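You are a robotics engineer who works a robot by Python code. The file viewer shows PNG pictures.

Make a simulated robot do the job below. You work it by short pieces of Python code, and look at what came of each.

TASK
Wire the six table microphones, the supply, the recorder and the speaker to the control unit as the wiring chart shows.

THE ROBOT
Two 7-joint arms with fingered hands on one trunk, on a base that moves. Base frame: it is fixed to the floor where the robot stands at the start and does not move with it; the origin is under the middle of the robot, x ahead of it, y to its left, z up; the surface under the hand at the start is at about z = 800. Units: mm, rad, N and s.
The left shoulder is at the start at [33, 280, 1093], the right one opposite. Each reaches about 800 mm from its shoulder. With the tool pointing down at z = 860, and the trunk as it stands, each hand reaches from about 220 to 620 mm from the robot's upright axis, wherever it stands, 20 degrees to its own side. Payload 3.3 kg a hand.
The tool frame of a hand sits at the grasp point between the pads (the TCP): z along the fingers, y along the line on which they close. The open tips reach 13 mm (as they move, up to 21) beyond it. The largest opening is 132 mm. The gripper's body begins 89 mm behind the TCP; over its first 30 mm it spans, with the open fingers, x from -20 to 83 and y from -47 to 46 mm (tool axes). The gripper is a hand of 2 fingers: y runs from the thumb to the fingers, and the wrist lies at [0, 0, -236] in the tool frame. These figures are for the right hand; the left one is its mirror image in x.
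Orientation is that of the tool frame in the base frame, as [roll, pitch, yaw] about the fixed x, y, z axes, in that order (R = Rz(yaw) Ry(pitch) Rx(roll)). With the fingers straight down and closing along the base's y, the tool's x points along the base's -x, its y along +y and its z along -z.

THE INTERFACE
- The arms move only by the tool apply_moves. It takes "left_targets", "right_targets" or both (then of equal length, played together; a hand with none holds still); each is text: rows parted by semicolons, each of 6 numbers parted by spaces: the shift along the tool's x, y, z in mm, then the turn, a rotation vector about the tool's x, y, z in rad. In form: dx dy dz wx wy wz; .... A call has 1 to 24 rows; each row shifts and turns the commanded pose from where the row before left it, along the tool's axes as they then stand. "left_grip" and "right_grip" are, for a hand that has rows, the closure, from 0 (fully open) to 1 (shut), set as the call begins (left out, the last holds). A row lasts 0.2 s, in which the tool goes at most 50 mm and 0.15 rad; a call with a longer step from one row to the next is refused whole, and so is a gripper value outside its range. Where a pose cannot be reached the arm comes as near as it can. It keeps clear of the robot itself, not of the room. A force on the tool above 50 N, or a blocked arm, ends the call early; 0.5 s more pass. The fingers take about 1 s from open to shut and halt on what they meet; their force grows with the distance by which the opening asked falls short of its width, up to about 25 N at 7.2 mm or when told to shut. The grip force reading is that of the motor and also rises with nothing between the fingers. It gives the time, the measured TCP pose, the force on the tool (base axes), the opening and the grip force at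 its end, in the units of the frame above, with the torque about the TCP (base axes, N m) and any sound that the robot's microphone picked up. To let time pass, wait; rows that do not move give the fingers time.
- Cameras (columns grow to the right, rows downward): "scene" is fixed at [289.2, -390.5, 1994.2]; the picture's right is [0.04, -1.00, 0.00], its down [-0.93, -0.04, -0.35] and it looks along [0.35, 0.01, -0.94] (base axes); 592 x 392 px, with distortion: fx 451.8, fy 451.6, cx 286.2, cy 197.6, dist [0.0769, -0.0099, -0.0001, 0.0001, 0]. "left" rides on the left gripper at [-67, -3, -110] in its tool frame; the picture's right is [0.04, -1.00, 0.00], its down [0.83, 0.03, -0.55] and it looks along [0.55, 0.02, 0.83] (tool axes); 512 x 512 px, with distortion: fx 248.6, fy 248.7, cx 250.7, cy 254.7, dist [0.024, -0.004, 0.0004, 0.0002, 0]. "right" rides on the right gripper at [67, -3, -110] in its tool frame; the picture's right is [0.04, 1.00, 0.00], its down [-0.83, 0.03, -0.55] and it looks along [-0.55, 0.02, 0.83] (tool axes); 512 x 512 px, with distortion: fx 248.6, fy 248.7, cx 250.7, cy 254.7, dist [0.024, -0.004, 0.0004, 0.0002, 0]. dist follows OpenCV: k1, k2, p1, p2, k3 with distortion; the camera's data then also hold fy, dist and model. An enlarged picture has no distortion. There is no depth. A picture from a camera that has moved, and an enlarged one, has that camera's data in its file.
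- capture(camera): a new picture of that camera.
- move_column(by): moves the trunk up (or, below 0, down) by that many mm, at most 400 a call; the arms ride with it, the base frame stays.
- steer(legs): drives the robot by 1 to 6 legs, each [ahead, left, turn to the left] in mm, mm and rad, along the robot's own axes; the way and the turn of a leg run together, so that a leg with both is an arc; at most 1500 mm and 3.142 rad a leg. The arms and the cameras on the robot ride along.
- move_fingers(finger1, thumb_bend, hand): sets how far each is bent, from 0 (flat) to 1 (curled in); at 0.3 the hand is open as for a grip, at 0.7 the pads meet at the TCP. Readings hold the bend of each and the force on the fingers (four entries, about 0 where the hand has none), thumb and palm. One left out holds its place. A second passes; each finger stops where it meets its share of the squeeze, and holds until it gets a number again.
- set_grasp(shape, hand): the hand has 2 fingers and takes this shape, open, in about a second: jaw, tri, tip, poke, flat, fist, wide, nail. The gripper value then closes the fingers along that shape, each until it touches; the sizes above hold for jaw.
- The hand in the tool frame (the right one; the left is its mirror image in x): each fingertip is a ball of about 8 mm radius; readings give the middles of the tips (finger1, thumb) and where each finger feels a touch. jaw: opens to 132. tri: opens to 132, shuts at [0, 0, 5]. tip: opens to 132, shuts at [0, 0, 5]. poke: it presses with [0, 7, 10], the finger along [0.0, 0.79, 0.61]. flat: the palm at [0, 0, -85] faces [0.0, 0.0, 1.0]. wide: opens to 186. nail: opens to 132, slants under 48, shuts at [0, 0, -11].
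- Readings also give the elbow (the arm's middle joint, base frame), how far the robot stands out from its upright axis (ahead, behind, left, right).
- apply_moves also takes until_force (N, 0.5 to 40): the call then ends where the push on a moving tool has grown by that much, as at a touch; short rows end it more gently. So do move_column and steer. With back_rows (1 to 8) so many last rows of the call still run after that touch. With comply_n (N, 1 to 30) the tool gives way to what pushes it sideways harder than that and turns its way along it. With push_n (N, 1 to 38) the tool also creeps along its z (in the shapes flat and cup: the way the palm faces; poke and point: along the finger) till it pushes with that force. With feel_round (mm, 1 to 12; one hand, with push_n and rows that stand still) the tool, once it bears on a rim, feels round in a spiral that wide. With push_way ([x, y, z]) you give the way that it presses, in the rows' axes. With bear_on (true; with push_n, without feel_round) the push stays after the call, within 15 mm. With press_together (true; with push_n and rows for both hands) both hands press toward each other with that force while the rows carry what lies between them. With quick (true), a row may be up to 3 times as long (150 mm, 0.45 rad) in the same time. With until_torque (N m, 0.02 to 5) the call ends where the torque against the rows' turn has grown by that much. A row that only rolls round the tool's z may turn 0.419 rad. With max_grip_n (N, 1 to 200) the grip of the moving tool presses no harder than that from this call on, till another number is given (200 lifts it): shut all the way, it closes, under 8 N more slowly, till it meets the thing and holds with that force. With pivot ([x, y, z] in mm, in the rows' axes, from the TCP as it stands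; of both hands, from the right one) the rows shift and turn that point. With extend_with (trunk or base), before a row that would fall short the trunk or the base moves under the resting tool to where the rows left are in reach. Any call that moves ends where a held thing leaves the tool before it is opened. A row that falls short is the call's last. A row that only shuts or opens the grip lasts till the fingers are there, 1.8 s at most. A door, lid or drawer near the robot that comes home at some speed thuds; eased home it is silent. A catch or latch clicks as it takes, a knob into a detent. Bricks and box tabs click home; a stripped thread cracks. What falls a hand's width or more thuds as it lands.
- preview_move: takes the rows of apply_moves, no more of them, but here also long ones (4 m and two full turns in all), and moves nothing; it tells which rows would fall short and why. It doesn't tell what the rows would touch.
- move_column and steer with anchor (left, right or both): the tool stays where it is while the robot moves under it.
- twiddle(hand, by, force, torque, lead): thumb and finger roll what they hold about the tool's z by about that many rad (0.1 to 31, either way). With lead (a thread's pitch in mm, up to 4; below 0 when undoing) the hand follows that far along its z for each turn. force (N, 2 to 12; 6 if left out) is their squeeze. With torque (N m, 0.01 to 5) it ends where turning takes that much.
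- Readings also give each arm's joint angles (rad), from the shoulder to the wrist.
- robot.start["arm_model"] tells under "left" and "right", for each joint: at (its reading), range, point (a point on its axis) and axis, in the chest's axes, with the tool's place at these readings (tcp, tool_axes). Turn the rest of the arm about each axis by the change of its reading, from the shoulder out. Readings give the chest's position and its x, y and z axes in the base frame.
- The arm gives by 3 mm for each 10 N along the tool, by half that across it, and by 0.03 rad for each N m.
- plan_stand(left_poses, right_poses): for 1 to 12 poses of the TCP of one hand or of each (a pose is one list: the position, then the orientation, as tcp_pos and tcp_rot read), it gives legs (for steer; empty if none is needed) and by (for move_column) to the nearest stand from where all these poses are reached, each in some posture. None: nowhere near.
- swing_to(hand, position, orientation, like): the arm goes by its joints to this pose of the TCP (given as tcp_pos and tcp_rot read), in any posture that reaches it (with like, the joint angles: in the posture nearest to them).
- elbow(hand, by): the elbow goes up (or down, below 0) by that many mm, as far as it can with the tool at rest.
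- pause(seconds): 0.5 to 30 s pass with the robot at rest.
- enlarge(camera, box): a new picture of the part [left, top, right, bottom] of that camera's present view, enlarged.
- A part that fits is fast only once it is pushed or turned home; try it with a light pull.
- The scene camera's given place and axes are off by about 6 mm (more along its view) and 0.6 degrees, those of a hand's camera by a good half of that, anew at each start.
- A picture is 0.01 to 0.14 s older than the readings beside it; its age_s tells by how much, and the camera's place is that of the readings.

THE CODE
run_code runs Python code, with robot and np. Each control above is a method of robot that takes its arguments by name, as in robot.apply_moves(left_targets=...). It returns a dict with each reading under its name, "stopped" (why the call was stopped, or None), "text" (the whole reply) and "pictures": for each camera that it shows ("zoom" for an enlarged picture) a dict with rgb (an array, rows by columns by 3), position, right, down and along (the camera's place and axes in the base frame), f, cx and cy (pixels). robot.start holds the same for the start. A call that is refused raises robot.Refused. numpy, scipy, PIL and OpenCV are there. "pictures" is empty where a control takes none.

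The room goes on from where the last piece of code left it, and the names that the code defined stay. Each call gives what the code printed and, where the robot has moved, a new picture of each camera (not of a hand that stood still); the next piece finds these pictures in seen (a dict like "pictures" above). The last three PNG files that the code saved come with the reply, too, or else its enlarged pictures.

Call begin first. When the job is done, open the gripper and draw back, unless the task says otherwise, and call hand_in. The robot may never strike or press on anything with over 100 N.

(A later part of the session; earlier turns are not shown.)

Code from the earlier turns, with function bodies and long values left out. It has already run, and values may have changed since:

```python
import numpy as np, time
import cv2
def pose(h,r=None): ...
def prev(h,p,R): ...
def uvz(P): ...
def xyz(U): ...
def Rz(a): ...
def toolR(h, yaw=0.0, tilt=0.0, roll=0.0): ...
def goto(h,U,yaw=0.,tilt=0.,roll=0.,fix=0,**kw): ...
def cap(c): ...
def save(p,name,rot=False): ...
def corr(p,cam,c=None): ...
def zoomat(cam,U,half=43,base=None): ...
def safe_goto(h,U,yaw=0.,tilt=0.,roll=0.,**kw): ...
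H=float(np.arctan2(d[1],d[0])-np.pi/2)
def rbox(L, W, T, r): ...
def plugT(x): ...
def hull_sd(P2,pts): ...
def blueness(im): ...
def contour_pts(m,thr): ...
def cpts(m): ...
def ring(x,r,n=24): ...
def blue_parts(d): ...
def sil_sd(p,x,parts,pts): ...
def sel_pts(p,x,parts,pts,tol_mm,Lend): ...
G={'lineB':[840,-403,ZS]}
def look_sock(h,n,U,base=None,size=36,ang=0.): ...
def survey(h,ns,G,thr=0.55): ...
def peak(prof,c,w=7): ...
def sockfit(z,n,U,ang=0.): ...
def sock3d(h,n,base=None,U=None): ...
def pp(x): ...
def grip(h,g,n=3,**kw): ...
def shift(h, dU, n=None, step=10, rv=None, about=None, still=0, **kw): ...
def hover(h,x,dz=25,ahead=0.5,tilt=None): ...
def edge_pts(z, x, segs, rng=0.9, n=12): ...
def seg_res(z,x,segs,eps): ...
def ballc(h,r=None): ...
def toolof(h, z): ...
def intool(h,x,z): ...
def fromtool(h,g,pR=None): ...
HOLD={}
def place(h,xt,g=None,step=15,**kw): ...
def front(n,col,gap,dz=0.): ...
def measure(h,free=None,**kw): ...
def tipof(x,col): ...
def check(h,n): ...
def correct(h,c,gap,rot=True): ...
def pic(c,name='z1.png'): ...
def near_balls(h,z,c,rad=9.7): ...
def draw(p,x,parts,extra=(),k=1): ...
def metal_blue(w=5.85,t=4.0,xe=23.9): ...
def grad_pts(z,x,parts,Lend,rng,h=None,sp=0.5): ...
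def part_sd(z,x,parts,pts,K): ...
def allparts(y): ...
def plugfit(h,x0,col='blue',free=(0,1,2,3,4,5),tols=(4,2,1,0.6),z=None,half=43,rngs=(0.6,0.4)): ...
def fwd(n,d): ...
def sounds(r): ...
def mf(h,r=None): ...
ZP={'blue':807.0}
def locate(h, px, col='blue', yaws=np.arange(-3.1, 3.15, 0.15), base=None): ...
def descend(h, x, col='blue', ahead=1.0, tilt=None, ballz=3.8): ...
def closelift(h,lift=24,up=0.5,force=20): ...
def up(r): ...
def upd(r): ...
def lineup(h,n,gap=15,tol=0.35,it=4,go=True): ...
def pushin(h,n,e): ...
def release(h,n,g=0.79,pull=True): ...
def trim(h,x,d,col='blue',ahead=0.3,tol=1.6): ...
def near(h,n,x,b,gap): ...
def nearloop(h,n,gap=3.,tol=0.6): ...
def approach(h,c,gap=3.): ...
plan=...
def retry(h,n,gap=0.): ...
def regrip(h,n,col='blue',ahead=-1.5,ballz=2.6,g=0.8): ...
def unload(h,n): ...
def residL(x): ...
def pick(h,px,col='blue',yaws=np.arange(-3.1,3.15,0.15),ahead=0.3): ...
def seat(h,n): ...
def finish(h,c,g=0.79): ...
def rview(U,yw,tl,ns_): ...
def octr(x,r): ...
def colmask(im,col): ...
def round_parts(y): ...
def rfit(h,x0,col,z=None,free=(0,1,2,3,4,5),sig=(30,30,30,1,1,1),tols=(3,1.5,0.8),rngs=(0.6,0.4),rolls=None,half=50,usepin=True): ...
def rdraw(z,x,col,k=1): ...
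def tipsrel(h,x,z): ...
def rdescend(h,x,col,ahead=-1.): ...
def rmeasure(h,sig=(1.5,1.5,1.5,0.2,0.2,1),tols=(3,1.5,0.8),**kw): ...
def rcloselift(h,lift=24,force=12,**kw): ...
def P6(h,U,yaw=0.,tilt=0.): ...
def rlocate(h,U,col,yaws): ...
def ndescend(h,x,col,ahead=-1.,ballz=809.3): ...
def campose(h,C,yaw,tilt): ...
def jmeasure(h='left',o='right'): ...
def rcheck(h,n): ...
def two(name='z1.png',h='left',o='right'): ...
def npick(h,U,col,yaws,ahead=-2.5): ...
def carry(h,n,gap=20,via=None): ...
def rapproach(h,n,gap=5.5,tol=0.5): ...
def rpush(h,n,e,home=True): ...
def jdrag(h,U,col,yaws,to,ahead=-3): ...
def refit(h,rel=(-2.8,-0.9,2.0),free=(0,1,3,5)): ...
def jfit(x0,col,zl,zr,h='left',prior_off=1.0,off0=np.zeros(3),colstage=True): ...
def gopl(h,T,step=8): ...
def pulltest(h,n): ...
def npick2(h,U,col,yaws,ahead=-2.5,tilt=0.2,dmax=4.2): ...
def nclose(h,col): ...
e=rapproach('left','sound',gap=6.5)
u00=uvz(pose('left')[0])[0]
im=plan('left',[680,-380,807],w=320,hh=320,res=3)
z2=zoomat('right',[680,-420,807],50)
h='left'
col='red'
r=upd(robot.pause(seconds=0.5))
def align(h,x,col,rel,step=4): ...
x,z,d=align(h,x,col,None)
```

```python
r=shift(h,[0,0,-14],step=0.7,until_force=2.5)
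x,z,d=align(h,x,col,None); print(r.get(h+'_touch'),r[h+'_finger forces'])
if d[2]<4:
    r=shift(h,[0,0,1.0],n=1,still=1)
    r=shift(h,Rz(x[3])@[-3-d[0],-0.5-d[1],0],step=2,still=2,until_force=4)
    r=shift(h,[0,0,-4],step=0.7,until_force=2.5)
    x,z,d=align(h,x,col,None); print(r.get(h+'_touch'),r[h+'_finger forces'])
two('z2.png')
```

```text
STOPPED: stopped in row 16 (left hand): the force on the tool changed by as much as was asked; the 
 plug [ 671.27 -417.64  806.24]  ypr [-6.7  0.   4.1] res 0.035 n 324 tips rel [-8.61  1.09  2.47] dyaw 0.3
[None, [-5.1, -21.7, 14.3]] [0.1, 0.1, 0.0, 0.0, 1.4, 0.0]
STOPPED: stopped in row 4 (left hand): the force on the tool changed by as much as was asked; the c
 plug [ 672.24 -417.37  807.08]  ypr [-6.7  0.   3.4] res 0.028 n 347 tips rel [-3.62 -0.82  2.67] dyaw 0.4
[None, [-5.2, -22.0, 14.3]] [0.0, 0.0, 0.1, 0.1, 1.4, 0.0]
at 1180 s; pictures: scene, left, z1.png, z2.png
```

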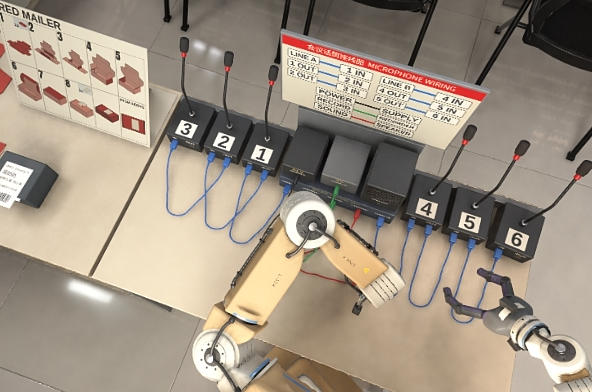

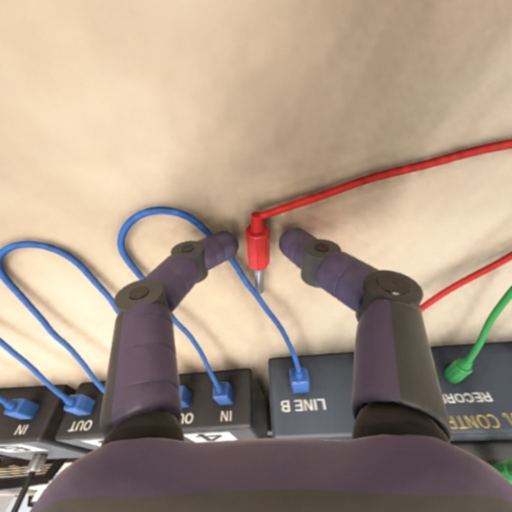

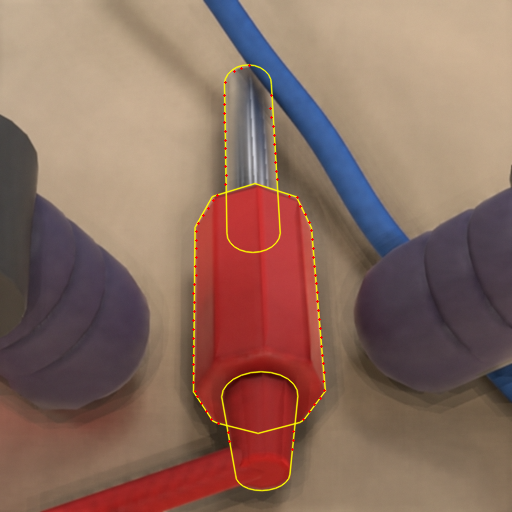

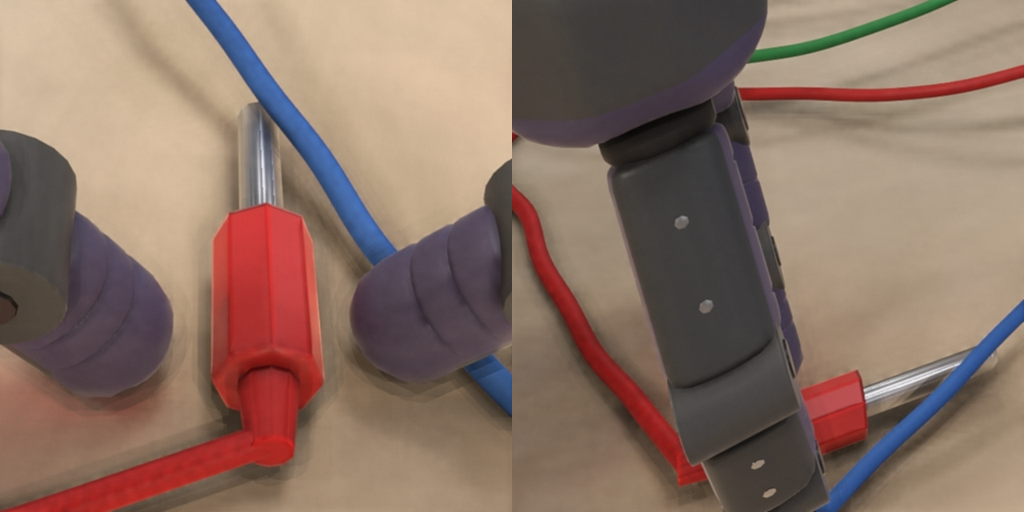

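```python
HOLD[h]=dict(col='red',g=intool(h,x,z))
r=grip(h,1.0,n=8,max_grip_n=5); print(r[h+'_opening'],r[h+'_finger forces'],r.get(h+'_touch'),mf(h))
r=shift(h,[0,0,1.5],n=1,still=1)
r=shift(h,[5,35,0],step=3,still=2); print(r[h+'_opening'],r[h+'_finger forces'],r.get(h+'_touch'),mf(h))
if not r.get('stopped'):
    r=shift(h,[0,0,3],n=2,still=1)
    for F in (9,12,15):
        r=grip(h,1.0,n=6,max_grip_n=F); print(F,r[h+'_opening'],r[h+'_finger forces'],r.get(h+'_touch'),r[h+'_fingertips'])
        if r.get('stopped'): break
b=cap(h); x0=fromtool(h,HOLD[h]['g'],toolof(h,corr(b,h)))
z=corr(zoomat(h,x0[:3]+[10,0,0],72,base=b),h)
x,e,nn,z=rfit(h,x0,col,z=z,free=(0,1,2,3,4,5),tols=(3,1.5,0.8),rngs=(1.0,0.6,0.4)); HOLD[h]['g']=intool(h,x,z); print('held',pp(x),e,nn,tipsrel(h,x,z)[1])
save(rdraw(z,x,col),'z1.png'); two('z2.png')
```

```text
9.0 [4.6, 0.0, 0.1, 0.0, 5.8, 0.0] [[-1.8, 8.4, 6.7], [-1.0, -7.1, 7.6]] [0.01 0.61 1.6 ]
9.0 [4.6, 0.0, 0.0, 0.1, 4.6, 0.0] [[-1.7, 8.4, 6.6], [-0.4, -6.0, 7.6]] [-0.16  0.23 -0.41]
9 6.7 [8.0, 0.0, 0.0, 0.0, 7.9, 0.0] [[-0.3, 8.0, 6.8], [0.5, -6.5, 7.3]] [[0.4, 12.5, 5.5], [-0.2, -10.5, 5.2]]
12 6.9 [11.0, 0.0, 0.0, 0.0, 10.9, 0.1] [[-0.2, 7.4, 6.9], [0.2, -6.0, 6.7]] [[-0.6, 11.9, 5.4], [-0.2, -10.5, 5.2]]
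15 6.9 [13.1, 0.1, 0.0, 0.1, 12.9, 0.0] [[-0.2, 7.3, 6.2], [0.1, -5.4, 6.1]] [[-0.6, 11.9, 5.4], [-0.2, -10.5, 5.2]]
held [ 677.53 -384.83  809.57]  ypr [ -5.6  -0.7 -35.7] 0.02494643857164629 167 [-3.45 -0.94  3.62]
at 1190 s; pictures: scene, left, z1.png, z2.png
```

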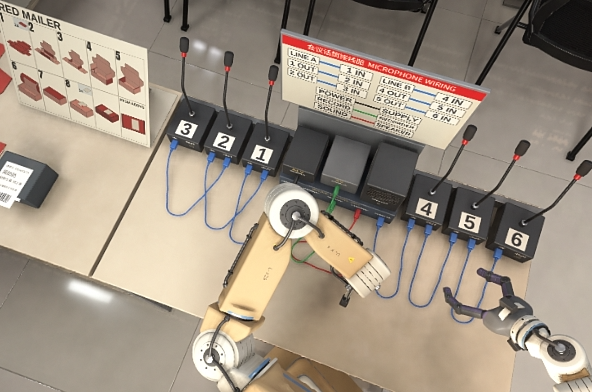

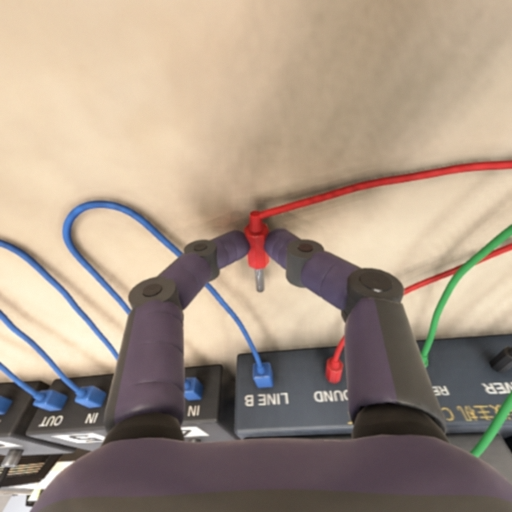

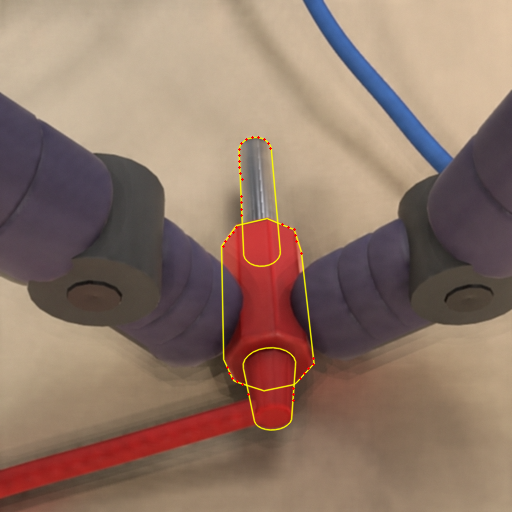

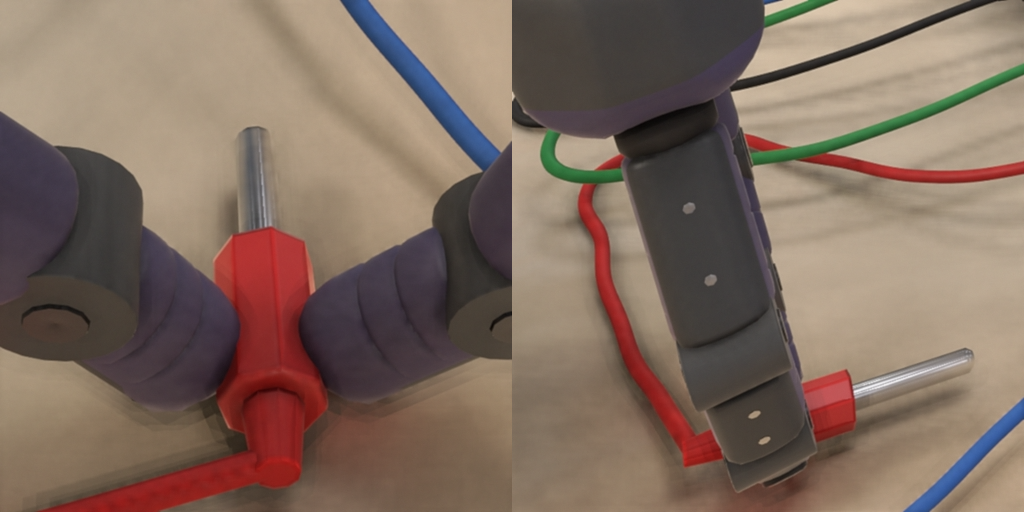

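```python
x,zl,b=jmeasure()
r=upd(robot.pause(seconds=8)); print(r[h+'_opening'],r[h+'_finger forces'],r.get(h+'_touch'))
x,zl,b=jmeasure()
```

```text
joint [ 678.2  -384.91  808.73]  ypr [-5.6 -0.2  9.4] off [ 1.23  3.75 -0.44] inliers 427 of 608
tips rel [-4.14 -0.92  4.45]
6.9 [13.4, 0.1, 0.0, 0.0, 13.4, 0.0] [[-0.4, 6.9, 7.0], [0.9, -4.8, 5.5]]
joint [ 678.18 -384.87  808.78]  ypr [-5.6 -0.2  7. ] off [ 1.18  3.53 -0.33] inliers 428 of 604
tips rel [-4.11 -0.97  4.4 ]
at 1198 s; pictures: scene, z1.png
```

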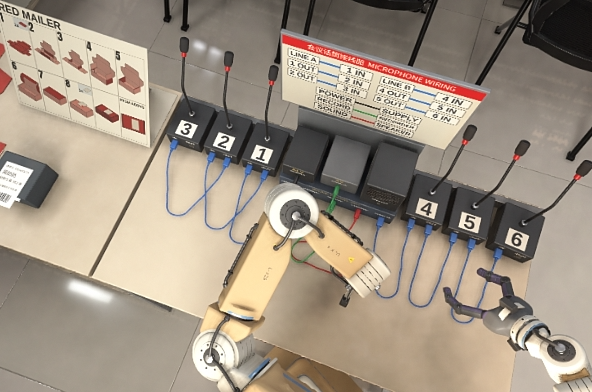

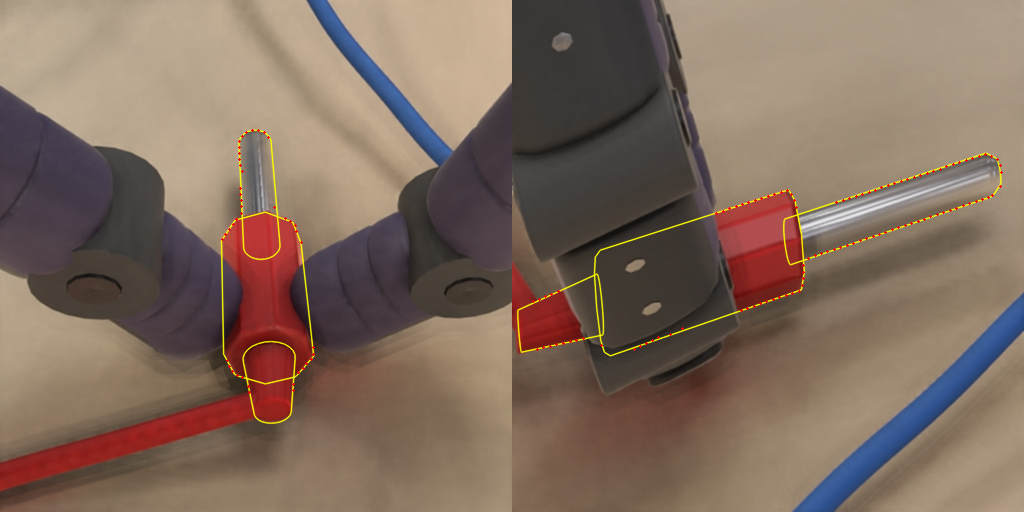

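```python
r=gopl(h,[700,-378,830,0.0],step=4)
x,zl,b=jmeasure()
if tipsrel(h,x,zl)[1][2]<5.2:
    r=gopl(h,[760,-378,880,0.0],step=5)
    r=gopl(h,[775,-378,893.3,0.0],step=4)
    x,zl,b=jmeasure()
print(r[h+'_opening'],r[h+'_finger forces'],r.get(h+'_touch'))
```

```text
[ 694.67 -376.47  839.4 ] [0.11 0.06 0.01] [13.4, 0.1, 0.1, 0.0, 13.2, 0.1]
joint [ 700.58 -376.9   827.83]  ypr [ 0.2 -0.4  8. ] off [0.24 1.42 1.37] inliers 420 of 633
tips rel [-4.69 -0.92  4.88]
[ 753.39 -378.01  891.7 ] [ 0.25  0.23 -0.47] [13.2, 0.0, 0.0, 0.0, 13.2, 0.1]
[ 770.84 -378.36  903.8 ] [ 0.18  0.14 -0.23] [13.2, 0.0, 0.0, 0.0, 13.2, 0.1]
joint [ 774.51 -381.98  893.04]  ypr [-0.4 -0.8  9.1] off [-1.04  1.08  0.31] inliers 229 of 345
tips rel [-3.95 -0.98  3.93]
7.1 [13.2, 0.0, 0.0, 0.0, 13.2, 0.1] [[0.4, 7.2, 6.8], [-0.1, -4.3, 6.2]]
at 1206 s; pictures: scene, left, z1.png
```

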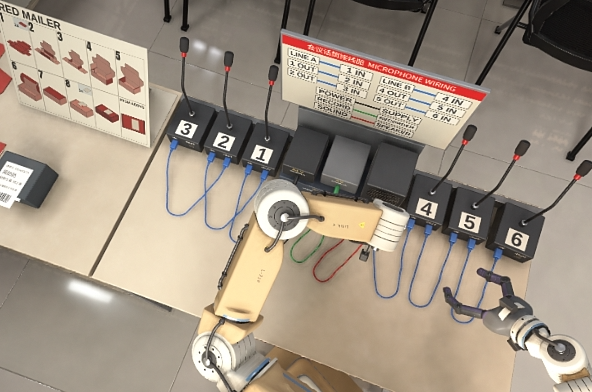

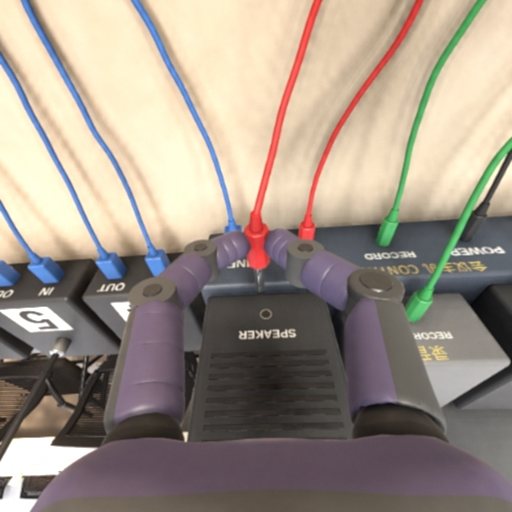

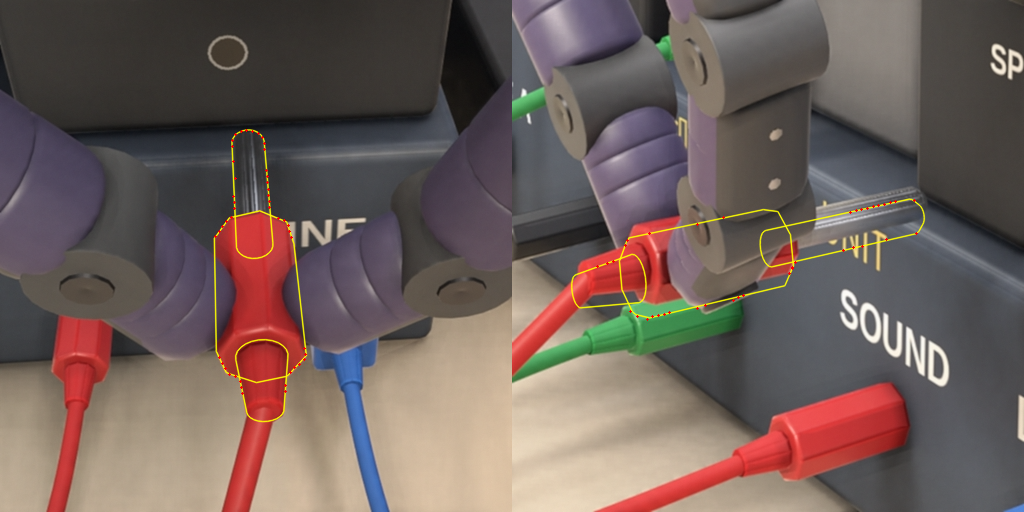

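```python
b=cap(h); x=fromtool(h,HOLD[h]['g'],toolof(h,corr(b,h))); c_=x[:3]+[10,0,0]
zl=corr(zoomat(h,c_,72,base=b),h); zr=corr(zoomat('right',c_,30),'right')
x1,off=jfit(x,'red',zl,zr,h,off0=np.array([0.,1.5,2.0]),colstage=False); print(tipsrel(h,x1,zl)[1])
save(np.hstack([rdraw(zl,x1,col),rdraw(zr,np.r_[x1[:3]+off,x1[3:]],col)]),'z3.png')
if abs(tipsrel(h,x1,zl)[1][2]-4.2)<1: HOLD[h]['g']=intool(h,x1,zl)
f=front('speaker','red',19); r=gopl('left',f[:4],step=4)
e=rapproach('left','speaker',gap=9); print(e)
two('z2.png')
```

```text
joint [ 774.61 -381.99  892.91]  ypr [-0.4 -0.4  9.9] off [0.41 2.38 2.  ] inliers 366 of 531
[-4.05 -0.97  4.06]
[ 782.71 -379.99  901.3 ] [ 0.08  0.34 -0.04] [13.2, 0.0, 0.0, 0.0, 13.2, 0.1]
plug [ 788.01 -379.29  891.42]  ypr [ 0.1 -0.1 10.2] res 0.045 | socket [ 850.04 -377.18  892.6 ] 0.77 socket-tip [19.32  2.03  1.27]
plug [ 797.59 -378.03  894.37]  ypr [ 0.2 -0.1 10.1] res 0.041 | socket [ 849.23 -377.86  893.58] 0.72 socket-tip [ 8.95  0.04 -0.71]
plug [ 798.27 -376.73  892.41]  ypr [ 0.2 -0.3 10.1] res 0.041 | socket [ 849.55 -377.14  892.5 ] 0.74 socket-tip [ 8.58 -0.54  0.29]
plug [ 797.09 -377.51  894.84]  ypr [ 0.2 -0.1 10.1] res 0.038 | socket [ 849.14 -376.91  894.28] 0.74 socket-tip [ 9.35  0.47 -0.48]
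[ 9.35  0.47 -0.48]
at 1211 s; pictures: scene, left, z3.png, z1.png, z2.png
```

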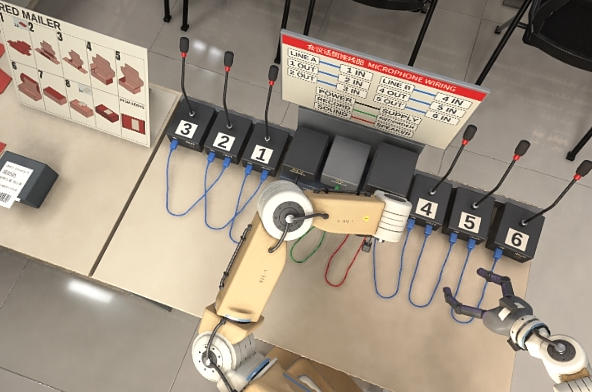

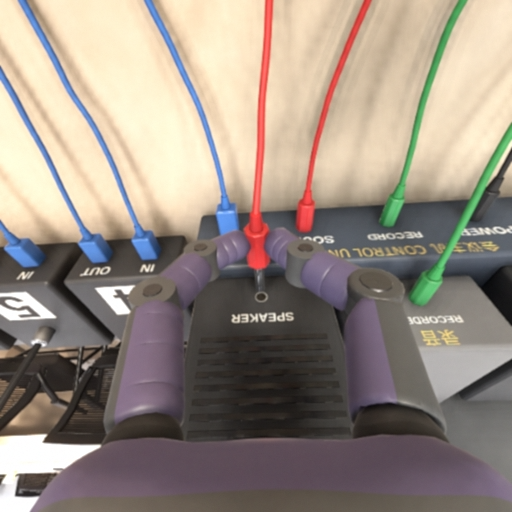

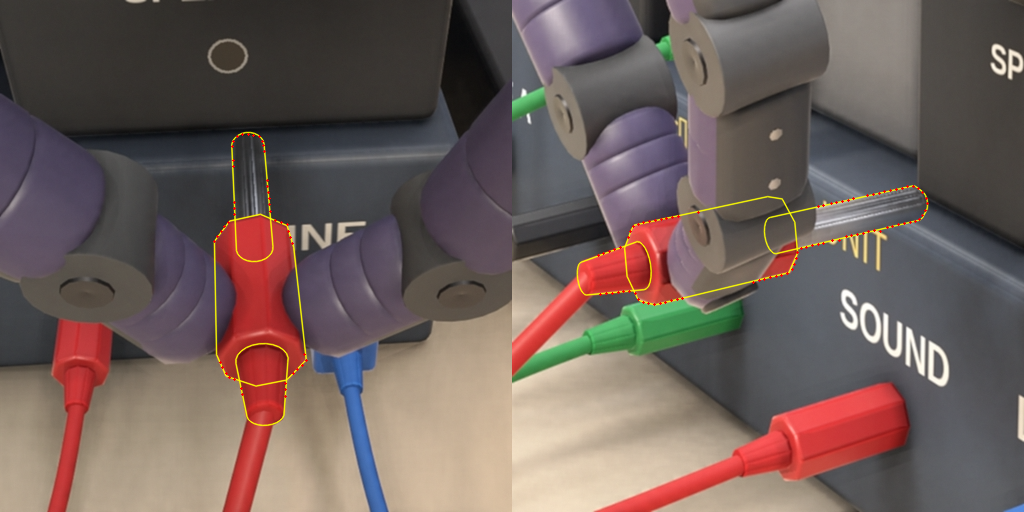

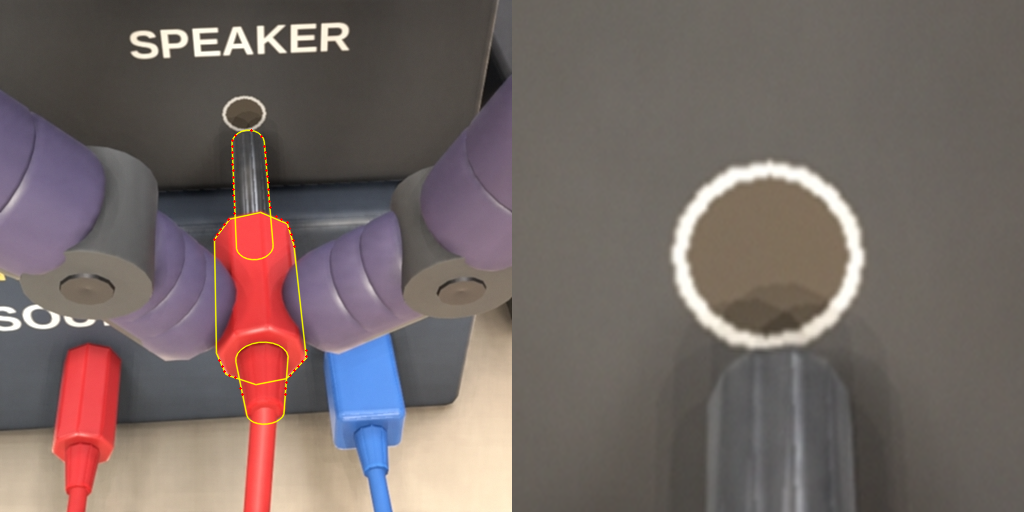

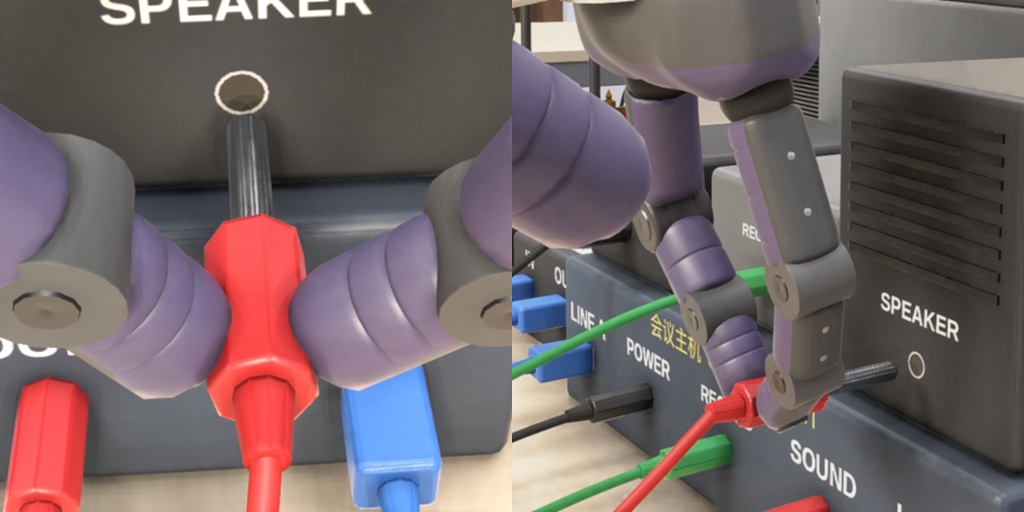

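```python
u00=uvz(pose('left')[0])[0]
r=shift('left',[e[0]+12,0.2,-0.2],step=1,until_force=4); print('depth %.1f'%(uvz(pose('left')[0])[0]-u00-e[0]),mf('left'),r['left_finger forces'])
two('z2.png')
```

```text
depth 11.0 [-4.01  1.02  0.2 ] [13.3, 0.0, 0.1, 0.1, 14.5, 0.0]
at 1215 s; pictures: scene, left, z2.png
```

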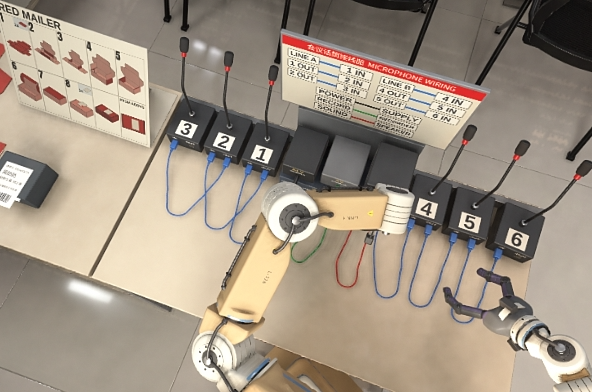

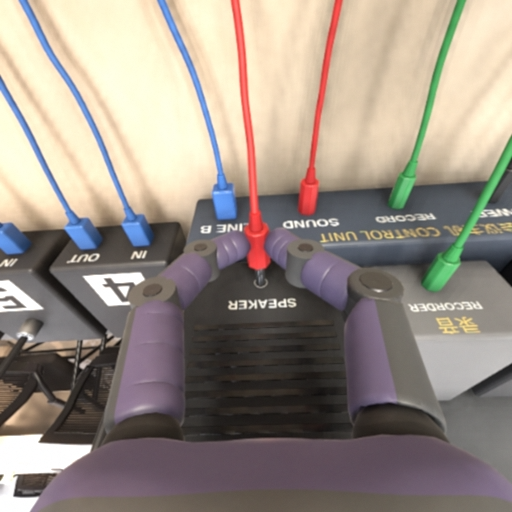

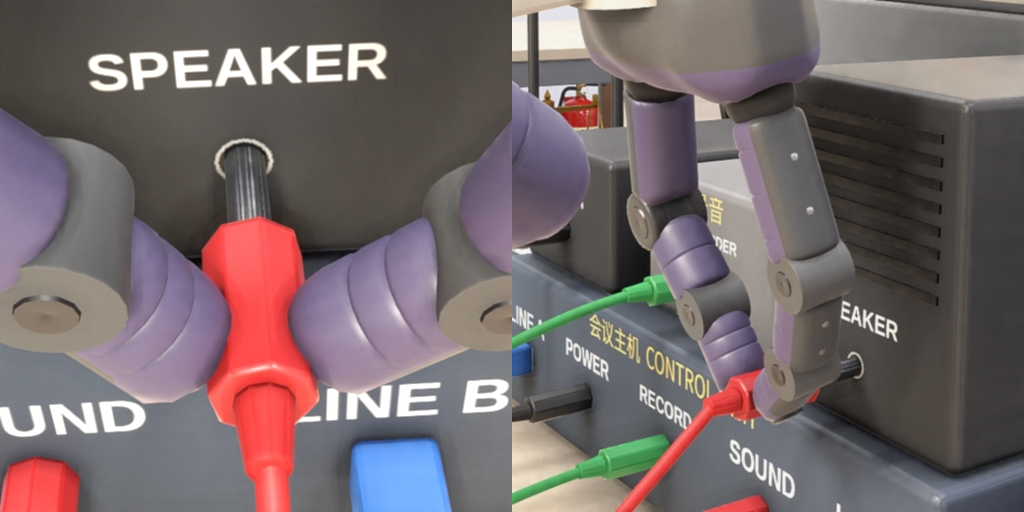

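```python
snap=False
for i in range(32):
    r=shift('left',[1.3,0,0],n=1,still=2)
    d=uvz(pose('left')[0])[0]-u00-e[0]; F=mf('left')
    print('depth %.1f'%d,F,r['left_finger forces'],r.get('heard'))
    snap=snap or bool(r.get('heard'))
    if F[0]<-12.5 or np.abs(F[1:]).max()>6 or d>43 or r.get('stopped') or (snap and F[0]<-10.5): break
two('z1.png')
```

```text
depth 10.5 [-3.53  0.12  0.7 ] [13.8, 0.1, 0.0, 0.1, 14.1, 0.1] None
depth 14.0 [-4.25  0.54  0.9 ] [14.0, 0.1, 0.1, 0.1, 14.2, 0.0] None
depth 14.6 [-4.31  0.17  0.69] [14.0, 0.0, 0.1, 0.0, 14.0, 0.0] None
depth 16.1 [-4.16  0.32  1.36] [13.9, 0.0, 0.1, 0.0, 14.0, 0.0] None
depth 16.5 [-5.59  0.41  1.48] [14.0, 0.0, 0.1, 0.0, 14.7, 0.0] None
depth 17.3 [-6.55  0.74  1.75] [13.7, 0.1, 0.0, 0.0, 14.8, 0.0] None
depth 19.0 [-6.61  0.4   0.94] [13.6, 0.0, 0.1, 0.0, 14.6, 0.1] None
depth 19.4 [-7.76  1.98  1.6 ] [13.2, 0.0, 0.0, 0.0, 15.9, 0.0] None
depth 18.7 [-9.42  2.72  2.3 ] [13.2, 0.0, 0.0, 0.0, 16.4, 0.0] None
depth 21.1 [-11.76   2.21   2.25] [13.3, 0.0, 0.1, 0.1, 16.3, 0.0] None
depth 23.0 [-9.69  2.39  2.24] [13.4, 0.0, 0.1, 0.0, 16.0, 0.0] None
depth 26.1 [-8.3   1.31  1.72] [13.8, 0.1, 0.0, 0.1, 15.3, 0.0] None
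depth 25.5 [-8.93  1.92  2.13] [13.2, 0.0, 0.0, 0.0, 16.1, 0.0] None
depth 26.3 [-8.4   1.82  1.82] [13.3, 0.1, 0.0, 0.0, 15.4, 0.0] None
depth 27.0 [-9.76  1.7   3.28] [13.5, 0.0, 0.0, 0.0, 16.5, 0.0] None
HEARD: snap
depth 29.7 [-8.34  2.49  1.9 ] [13.2, 0.0, 0.1, 0.0, 15.8, 0.1] snap
depth 30.0 [-10.76   2.28   1.81] [13.0, 0.0, 0.0, 0.0, 16.3, 0.0] None
at 1227 s; pictures: scene, left, z1.png
```

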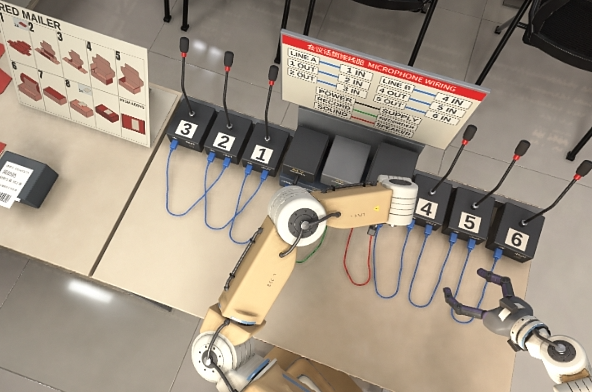

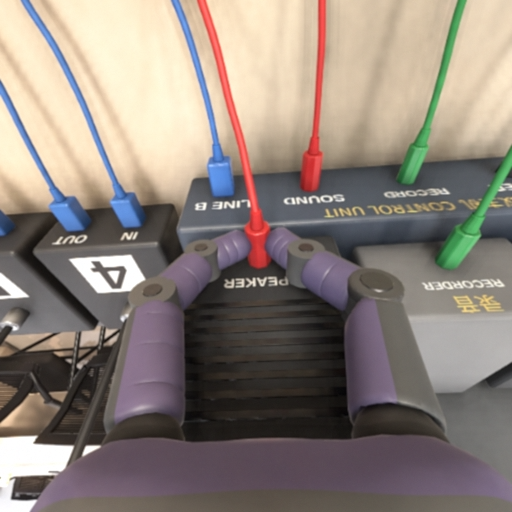

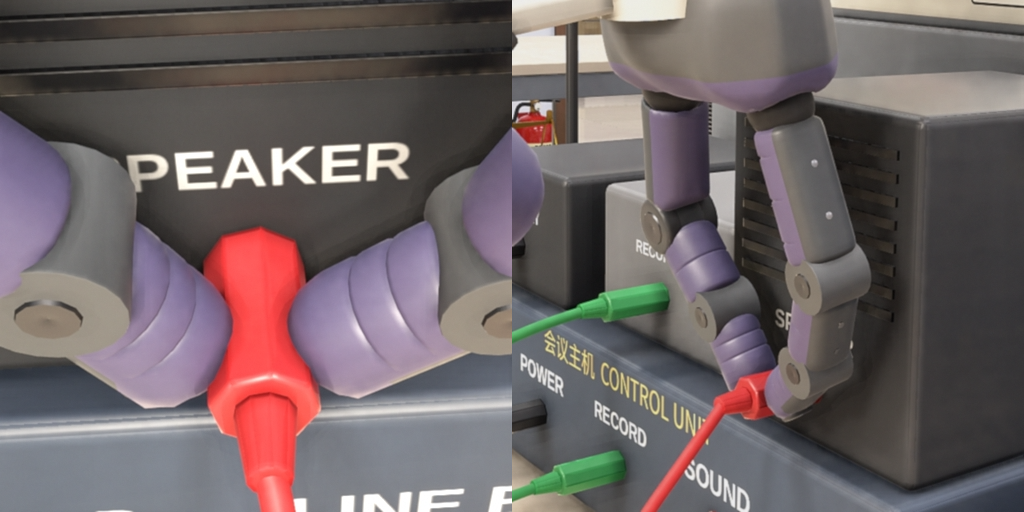

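```python
r=shift('left',[1.0,0,0],n=1,still=3); print(mf('left'),uvz(pose('left')[0])[0]-u00-e[0])
pulltest('left','speaker'); unload('left','speaker')
r=grip('left',0.82); print(r['left_opening'],r['left_finger forces'])
r=shift('left',[-6,0,6],step=3,still=2,until_force=4)
r=shift('left',[-20,0,30],step=6,still=2,until_force=5); print(r.get('stopped'))
z=zoomat('left',[840,-378,893],45); z2=zoomat('right',[840,-378,893],35)
save(np.hstack([np.ascontiguousarray(z['rgb'][::-1,::-1]),np.ascontiguousarray(z2['rgb'][::-1,::-1])]),'z1.png')
```

```text
[-12.26   3.12   3.64] 30.07366992357379
pull [1.9  1.01 3.68] moved -0.1
repush [-7.2   2.59  1.64]
unloaded [-2.28  2.2   2.34]
24.4 [0.0, 0.0, 0.0, 0.0, 0.0, 0.1]
None
at 1242 s; pictures: scene, left, z1.png
```

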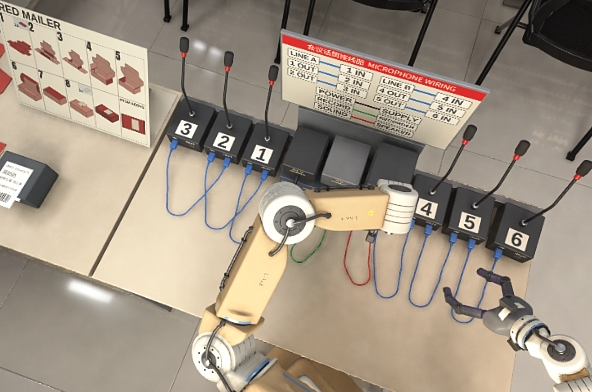

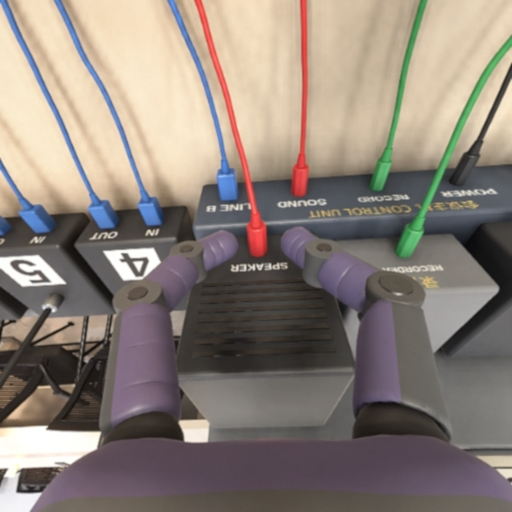

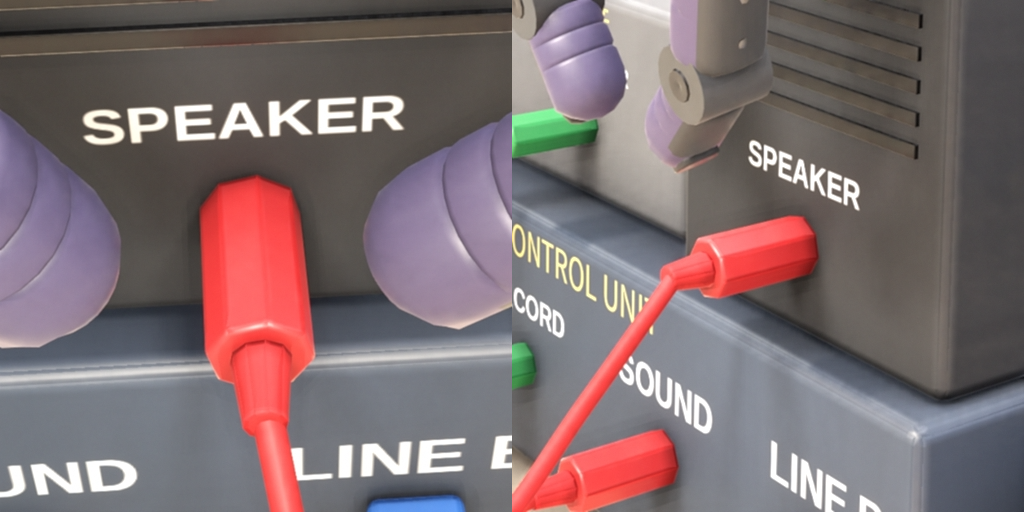

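```python
r=shift('left',[-25,0,40],step=10,until_force=6)
r=shift('left',[0,0,55],step=12,until_force=6)
r=grip('left',0.45,n=5)
r=safe_goto('left',[835,-290,1030],0.0,0.05)
print(uvz(pose('left')[0]))
names=['lineA','power','record','sound','lineB','supply','recorder','speaker']
b=cap('left'); ims=[]
for n in names:
    U=np.array(G[n],float)+[-8+(9 if n=='recorder' else 0),0,0]
    z=zoomat('left',U,26,base=b); im=np.ascontiguousarray(cv2.resize(z['rgb'],(384,384))[::-1,::-1])
    im=np.clip((im/255.)**0.7*255,0,255).astype(np.uint8)
    cv2.putText(im,n,(5,20),0,0.7,(255,255,0),2); ims.append(im)
save(np.vstack([np.hstack(ims[:4]),np.hstack(ims[4:])]),'z1.png')
```

```text
NOT REACHABLE [835, -290, 1030] 0.0 0.05 0.0 left hand would fall short: row 2 (row 2: joint 3, 5 at its end (1 is at the shoulder); short by 18.0 mm and 0.035 rad; another posture of the arm reaches the last pose; with extend_with the robot looks for a place from which the rows are in reach)
left fingertips at the last pose, as now bent (base frame): [[690.0, -575.0, 1025.0], [718.0, -490.0, 1025.0]]
[ 782.65 -376.54 1032.9 ]
at 1249 s; pictures: scene, left, z1.png
```

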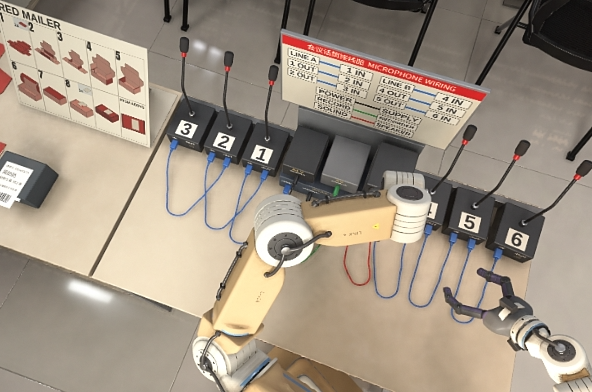

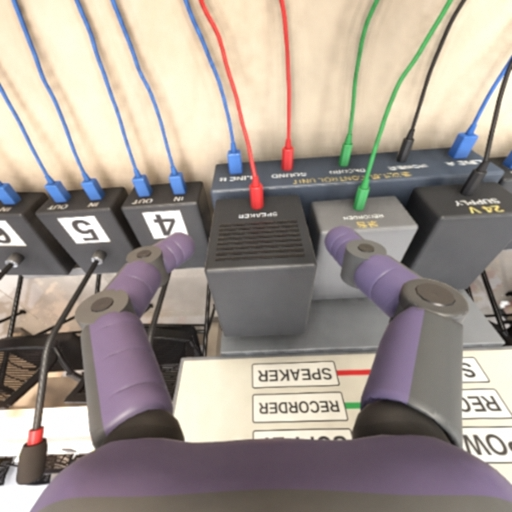

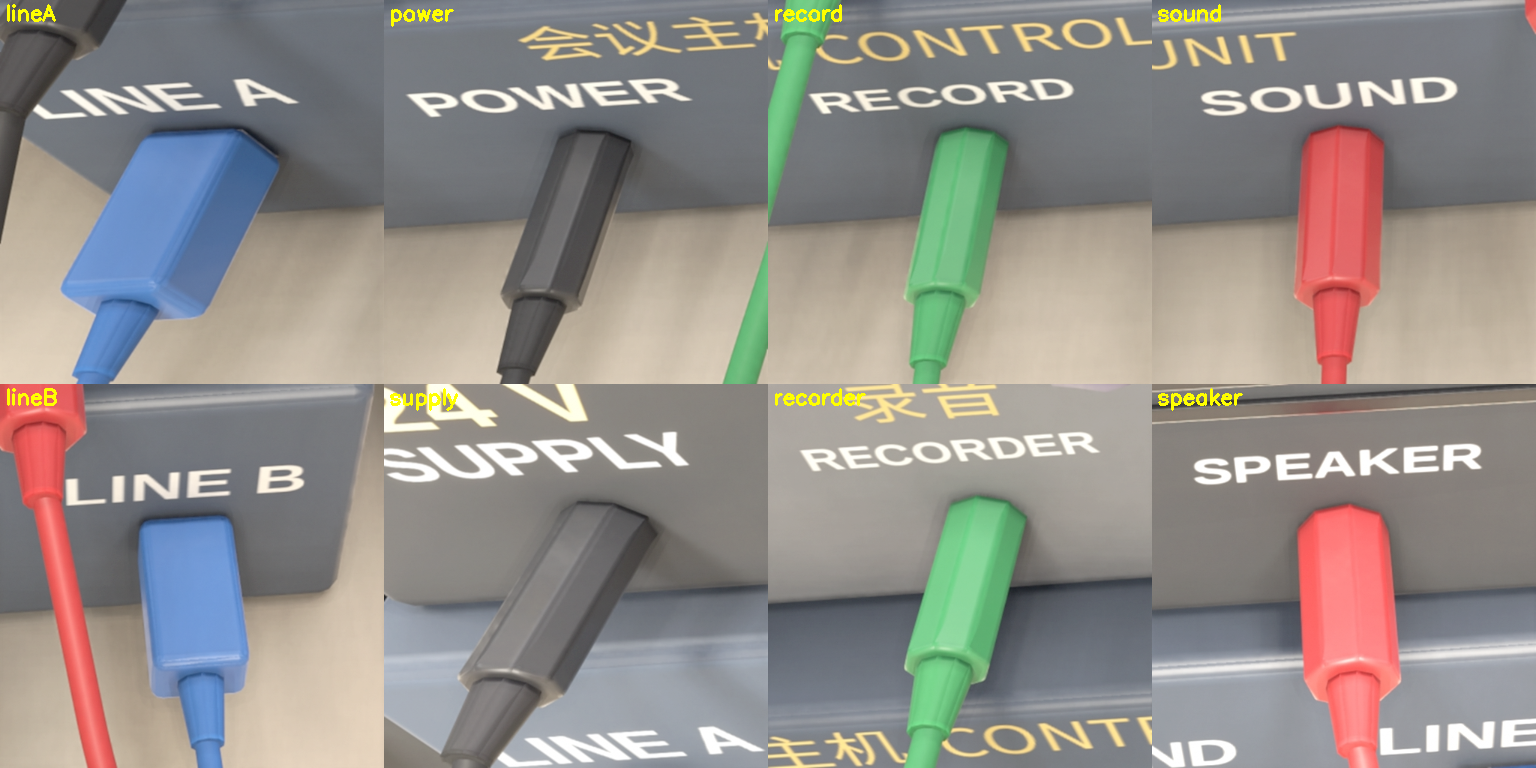

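```python
def sheet(hh,names,fn,half=26,cols=4):
    b=cap(hh); ims=[]
    for n in names:
        U=np.array(G[n],float)+[-8+(9 if n=='recorder' else 0),0,0]
        try:
            z=zoomat(hh,U,half,base=b); im=cv2.resize(z['rgb'],(384,384))
            if hh!='scene': im=im[::-1,::-1]
            im=np.ascontiguousarray(np.clip((im/255.)**0.7*255,0,255).astype(np.uint8))
        except Exception as ex:
            im=np.zeros((384,384,3),np.uint8)
        cv2.putText(im,n,(5,20),0,0.7,(255,255,0),2); ims.append(im)
    while len(ims)%cols: ims.append(np.zeros((384,384,3),np.uint8))
    save(np.vstack([np.hstack(ims[i:i+cols]) for i in range(0,len(ims),cols)]),fn)
r=safe_goto('left',[850,-350,1030],-0.15,0.1)
print(uvz(cap('left')['position']))
sheet('left',names,'z1.png')
sheet('right',['4in','4out','5in','5out','6in','6out'],'z2.png',half=32,cols=3)
```

```text
NOT REACHABLE [850, -350, 1030] -0.15 0.1 0.0 left hand would fall short: row 1 (row 1: joint 3, 5 at its end (1 is at the shoulder); short by 23.0 mm and 0.052 rad; the last pose is in reach with the trunk moved by 50.0 mm; with extend_with the robot looks for a place from which the rows are in reach)
left fingertips at the last pose, as now bent (base frame): [[680.0, -634.0, 1026.0], [720.0, -554.0, 1025.0]]
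[ 694.76 -373.81 1127.8 ]
at 1249 s; pictures: scene, z1.png, z2.png
```

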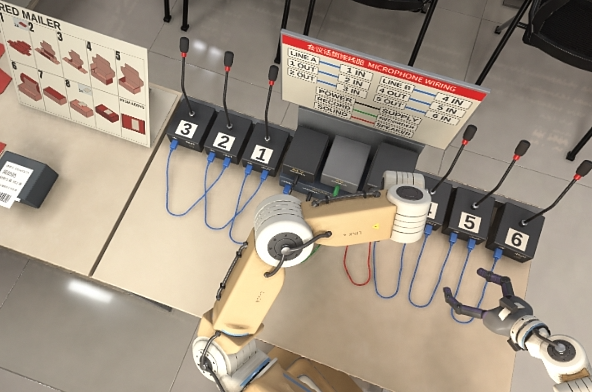

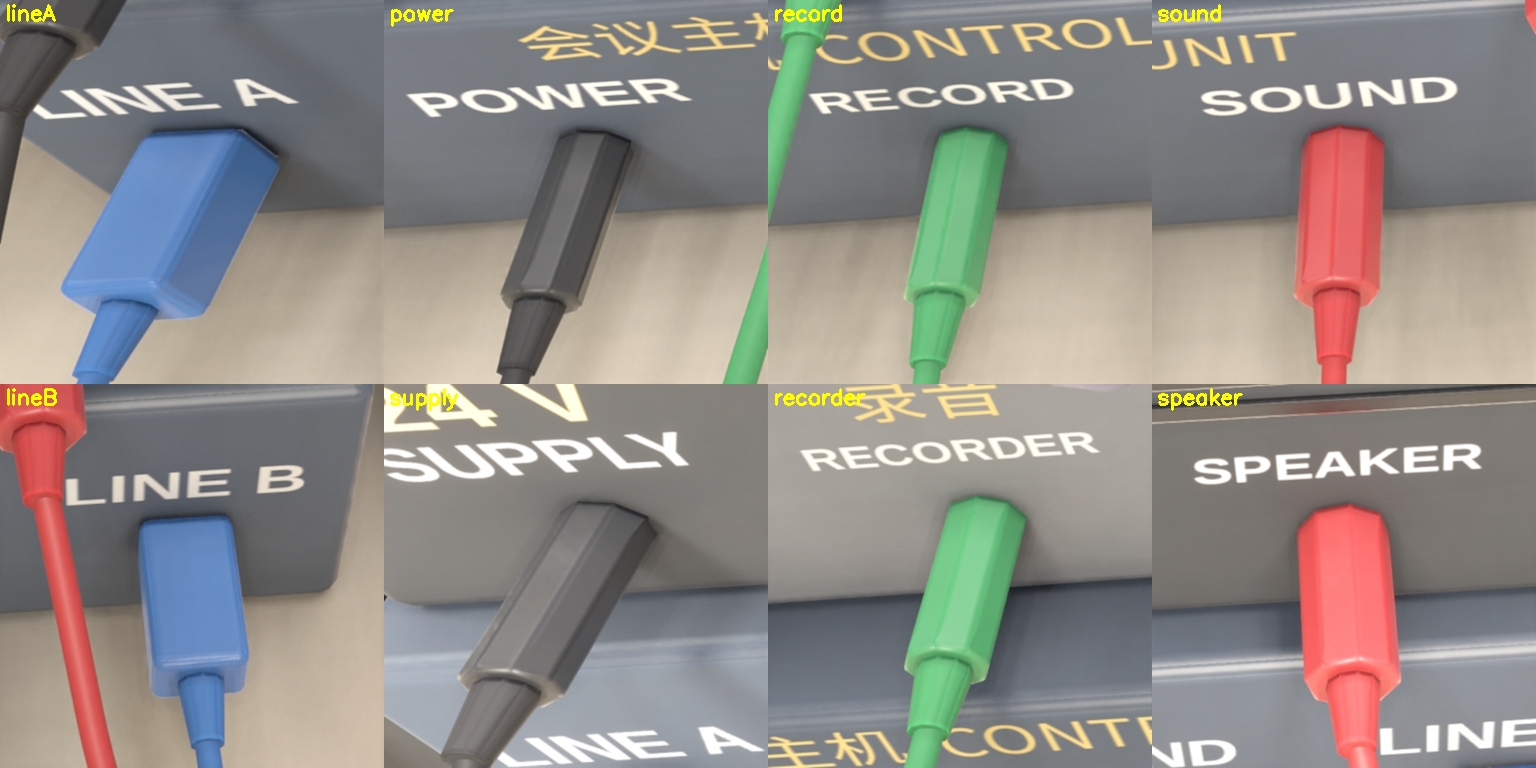

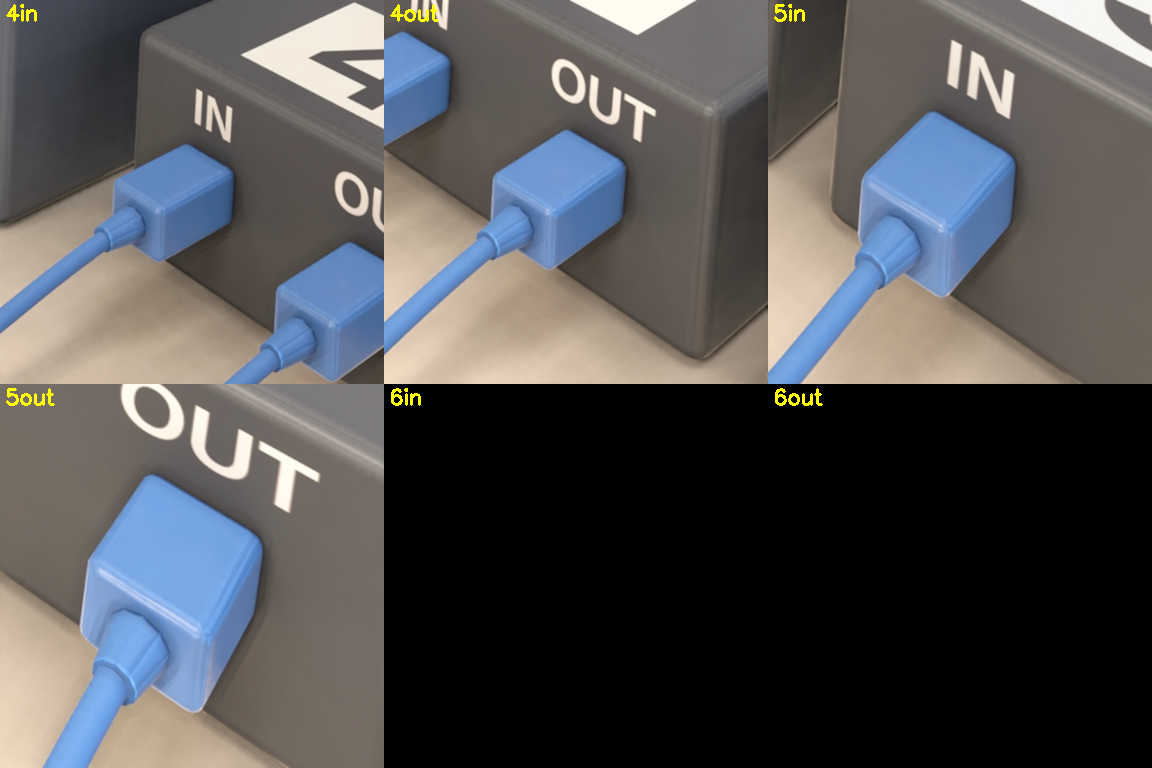

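```python
r=upd(robot.move_column(by=70)); print(r.get('stopped'),uvz(pose('left')[0]))
for U,yw,tl in [([865,-300,1030],0.0,0.0),([860,-320,1030],-0.1,0.05),([850,-350,1030],-0.15,0.1),([840,-350,1020],-0.15,0.1)]:
    t=prev('left',xyz(U),toolR('left',yw,tl))
    print(U,t[:100])
    if t.startswith('every'):
        r=goto('left',U,yw,tl); break
print(uvz(cap('left')['position']))
sheet('left',names,'z1.png',half=22)
```

```text
None [ 781.71 -376.22 1102.6 ]
[865, -300, 1030] left hand would fall short: row 2 (row 2: joint 3, 5 at its end (1 is at the shoulder); short by 36.
[860, -320, 1030] left hand would fall short: row 2 (row 2: joint 3, 5 at its end (1 is at the shoulder); short by 16.
[850, -350, 1030] every row is in reach
left fingertips at the last pose, as now bent (base frame): [[681.0, -634.0, 1
[ 774.36 -337.5  1133.7 ]
at 1252 s; pictures: scene, right, left, z1.png
```

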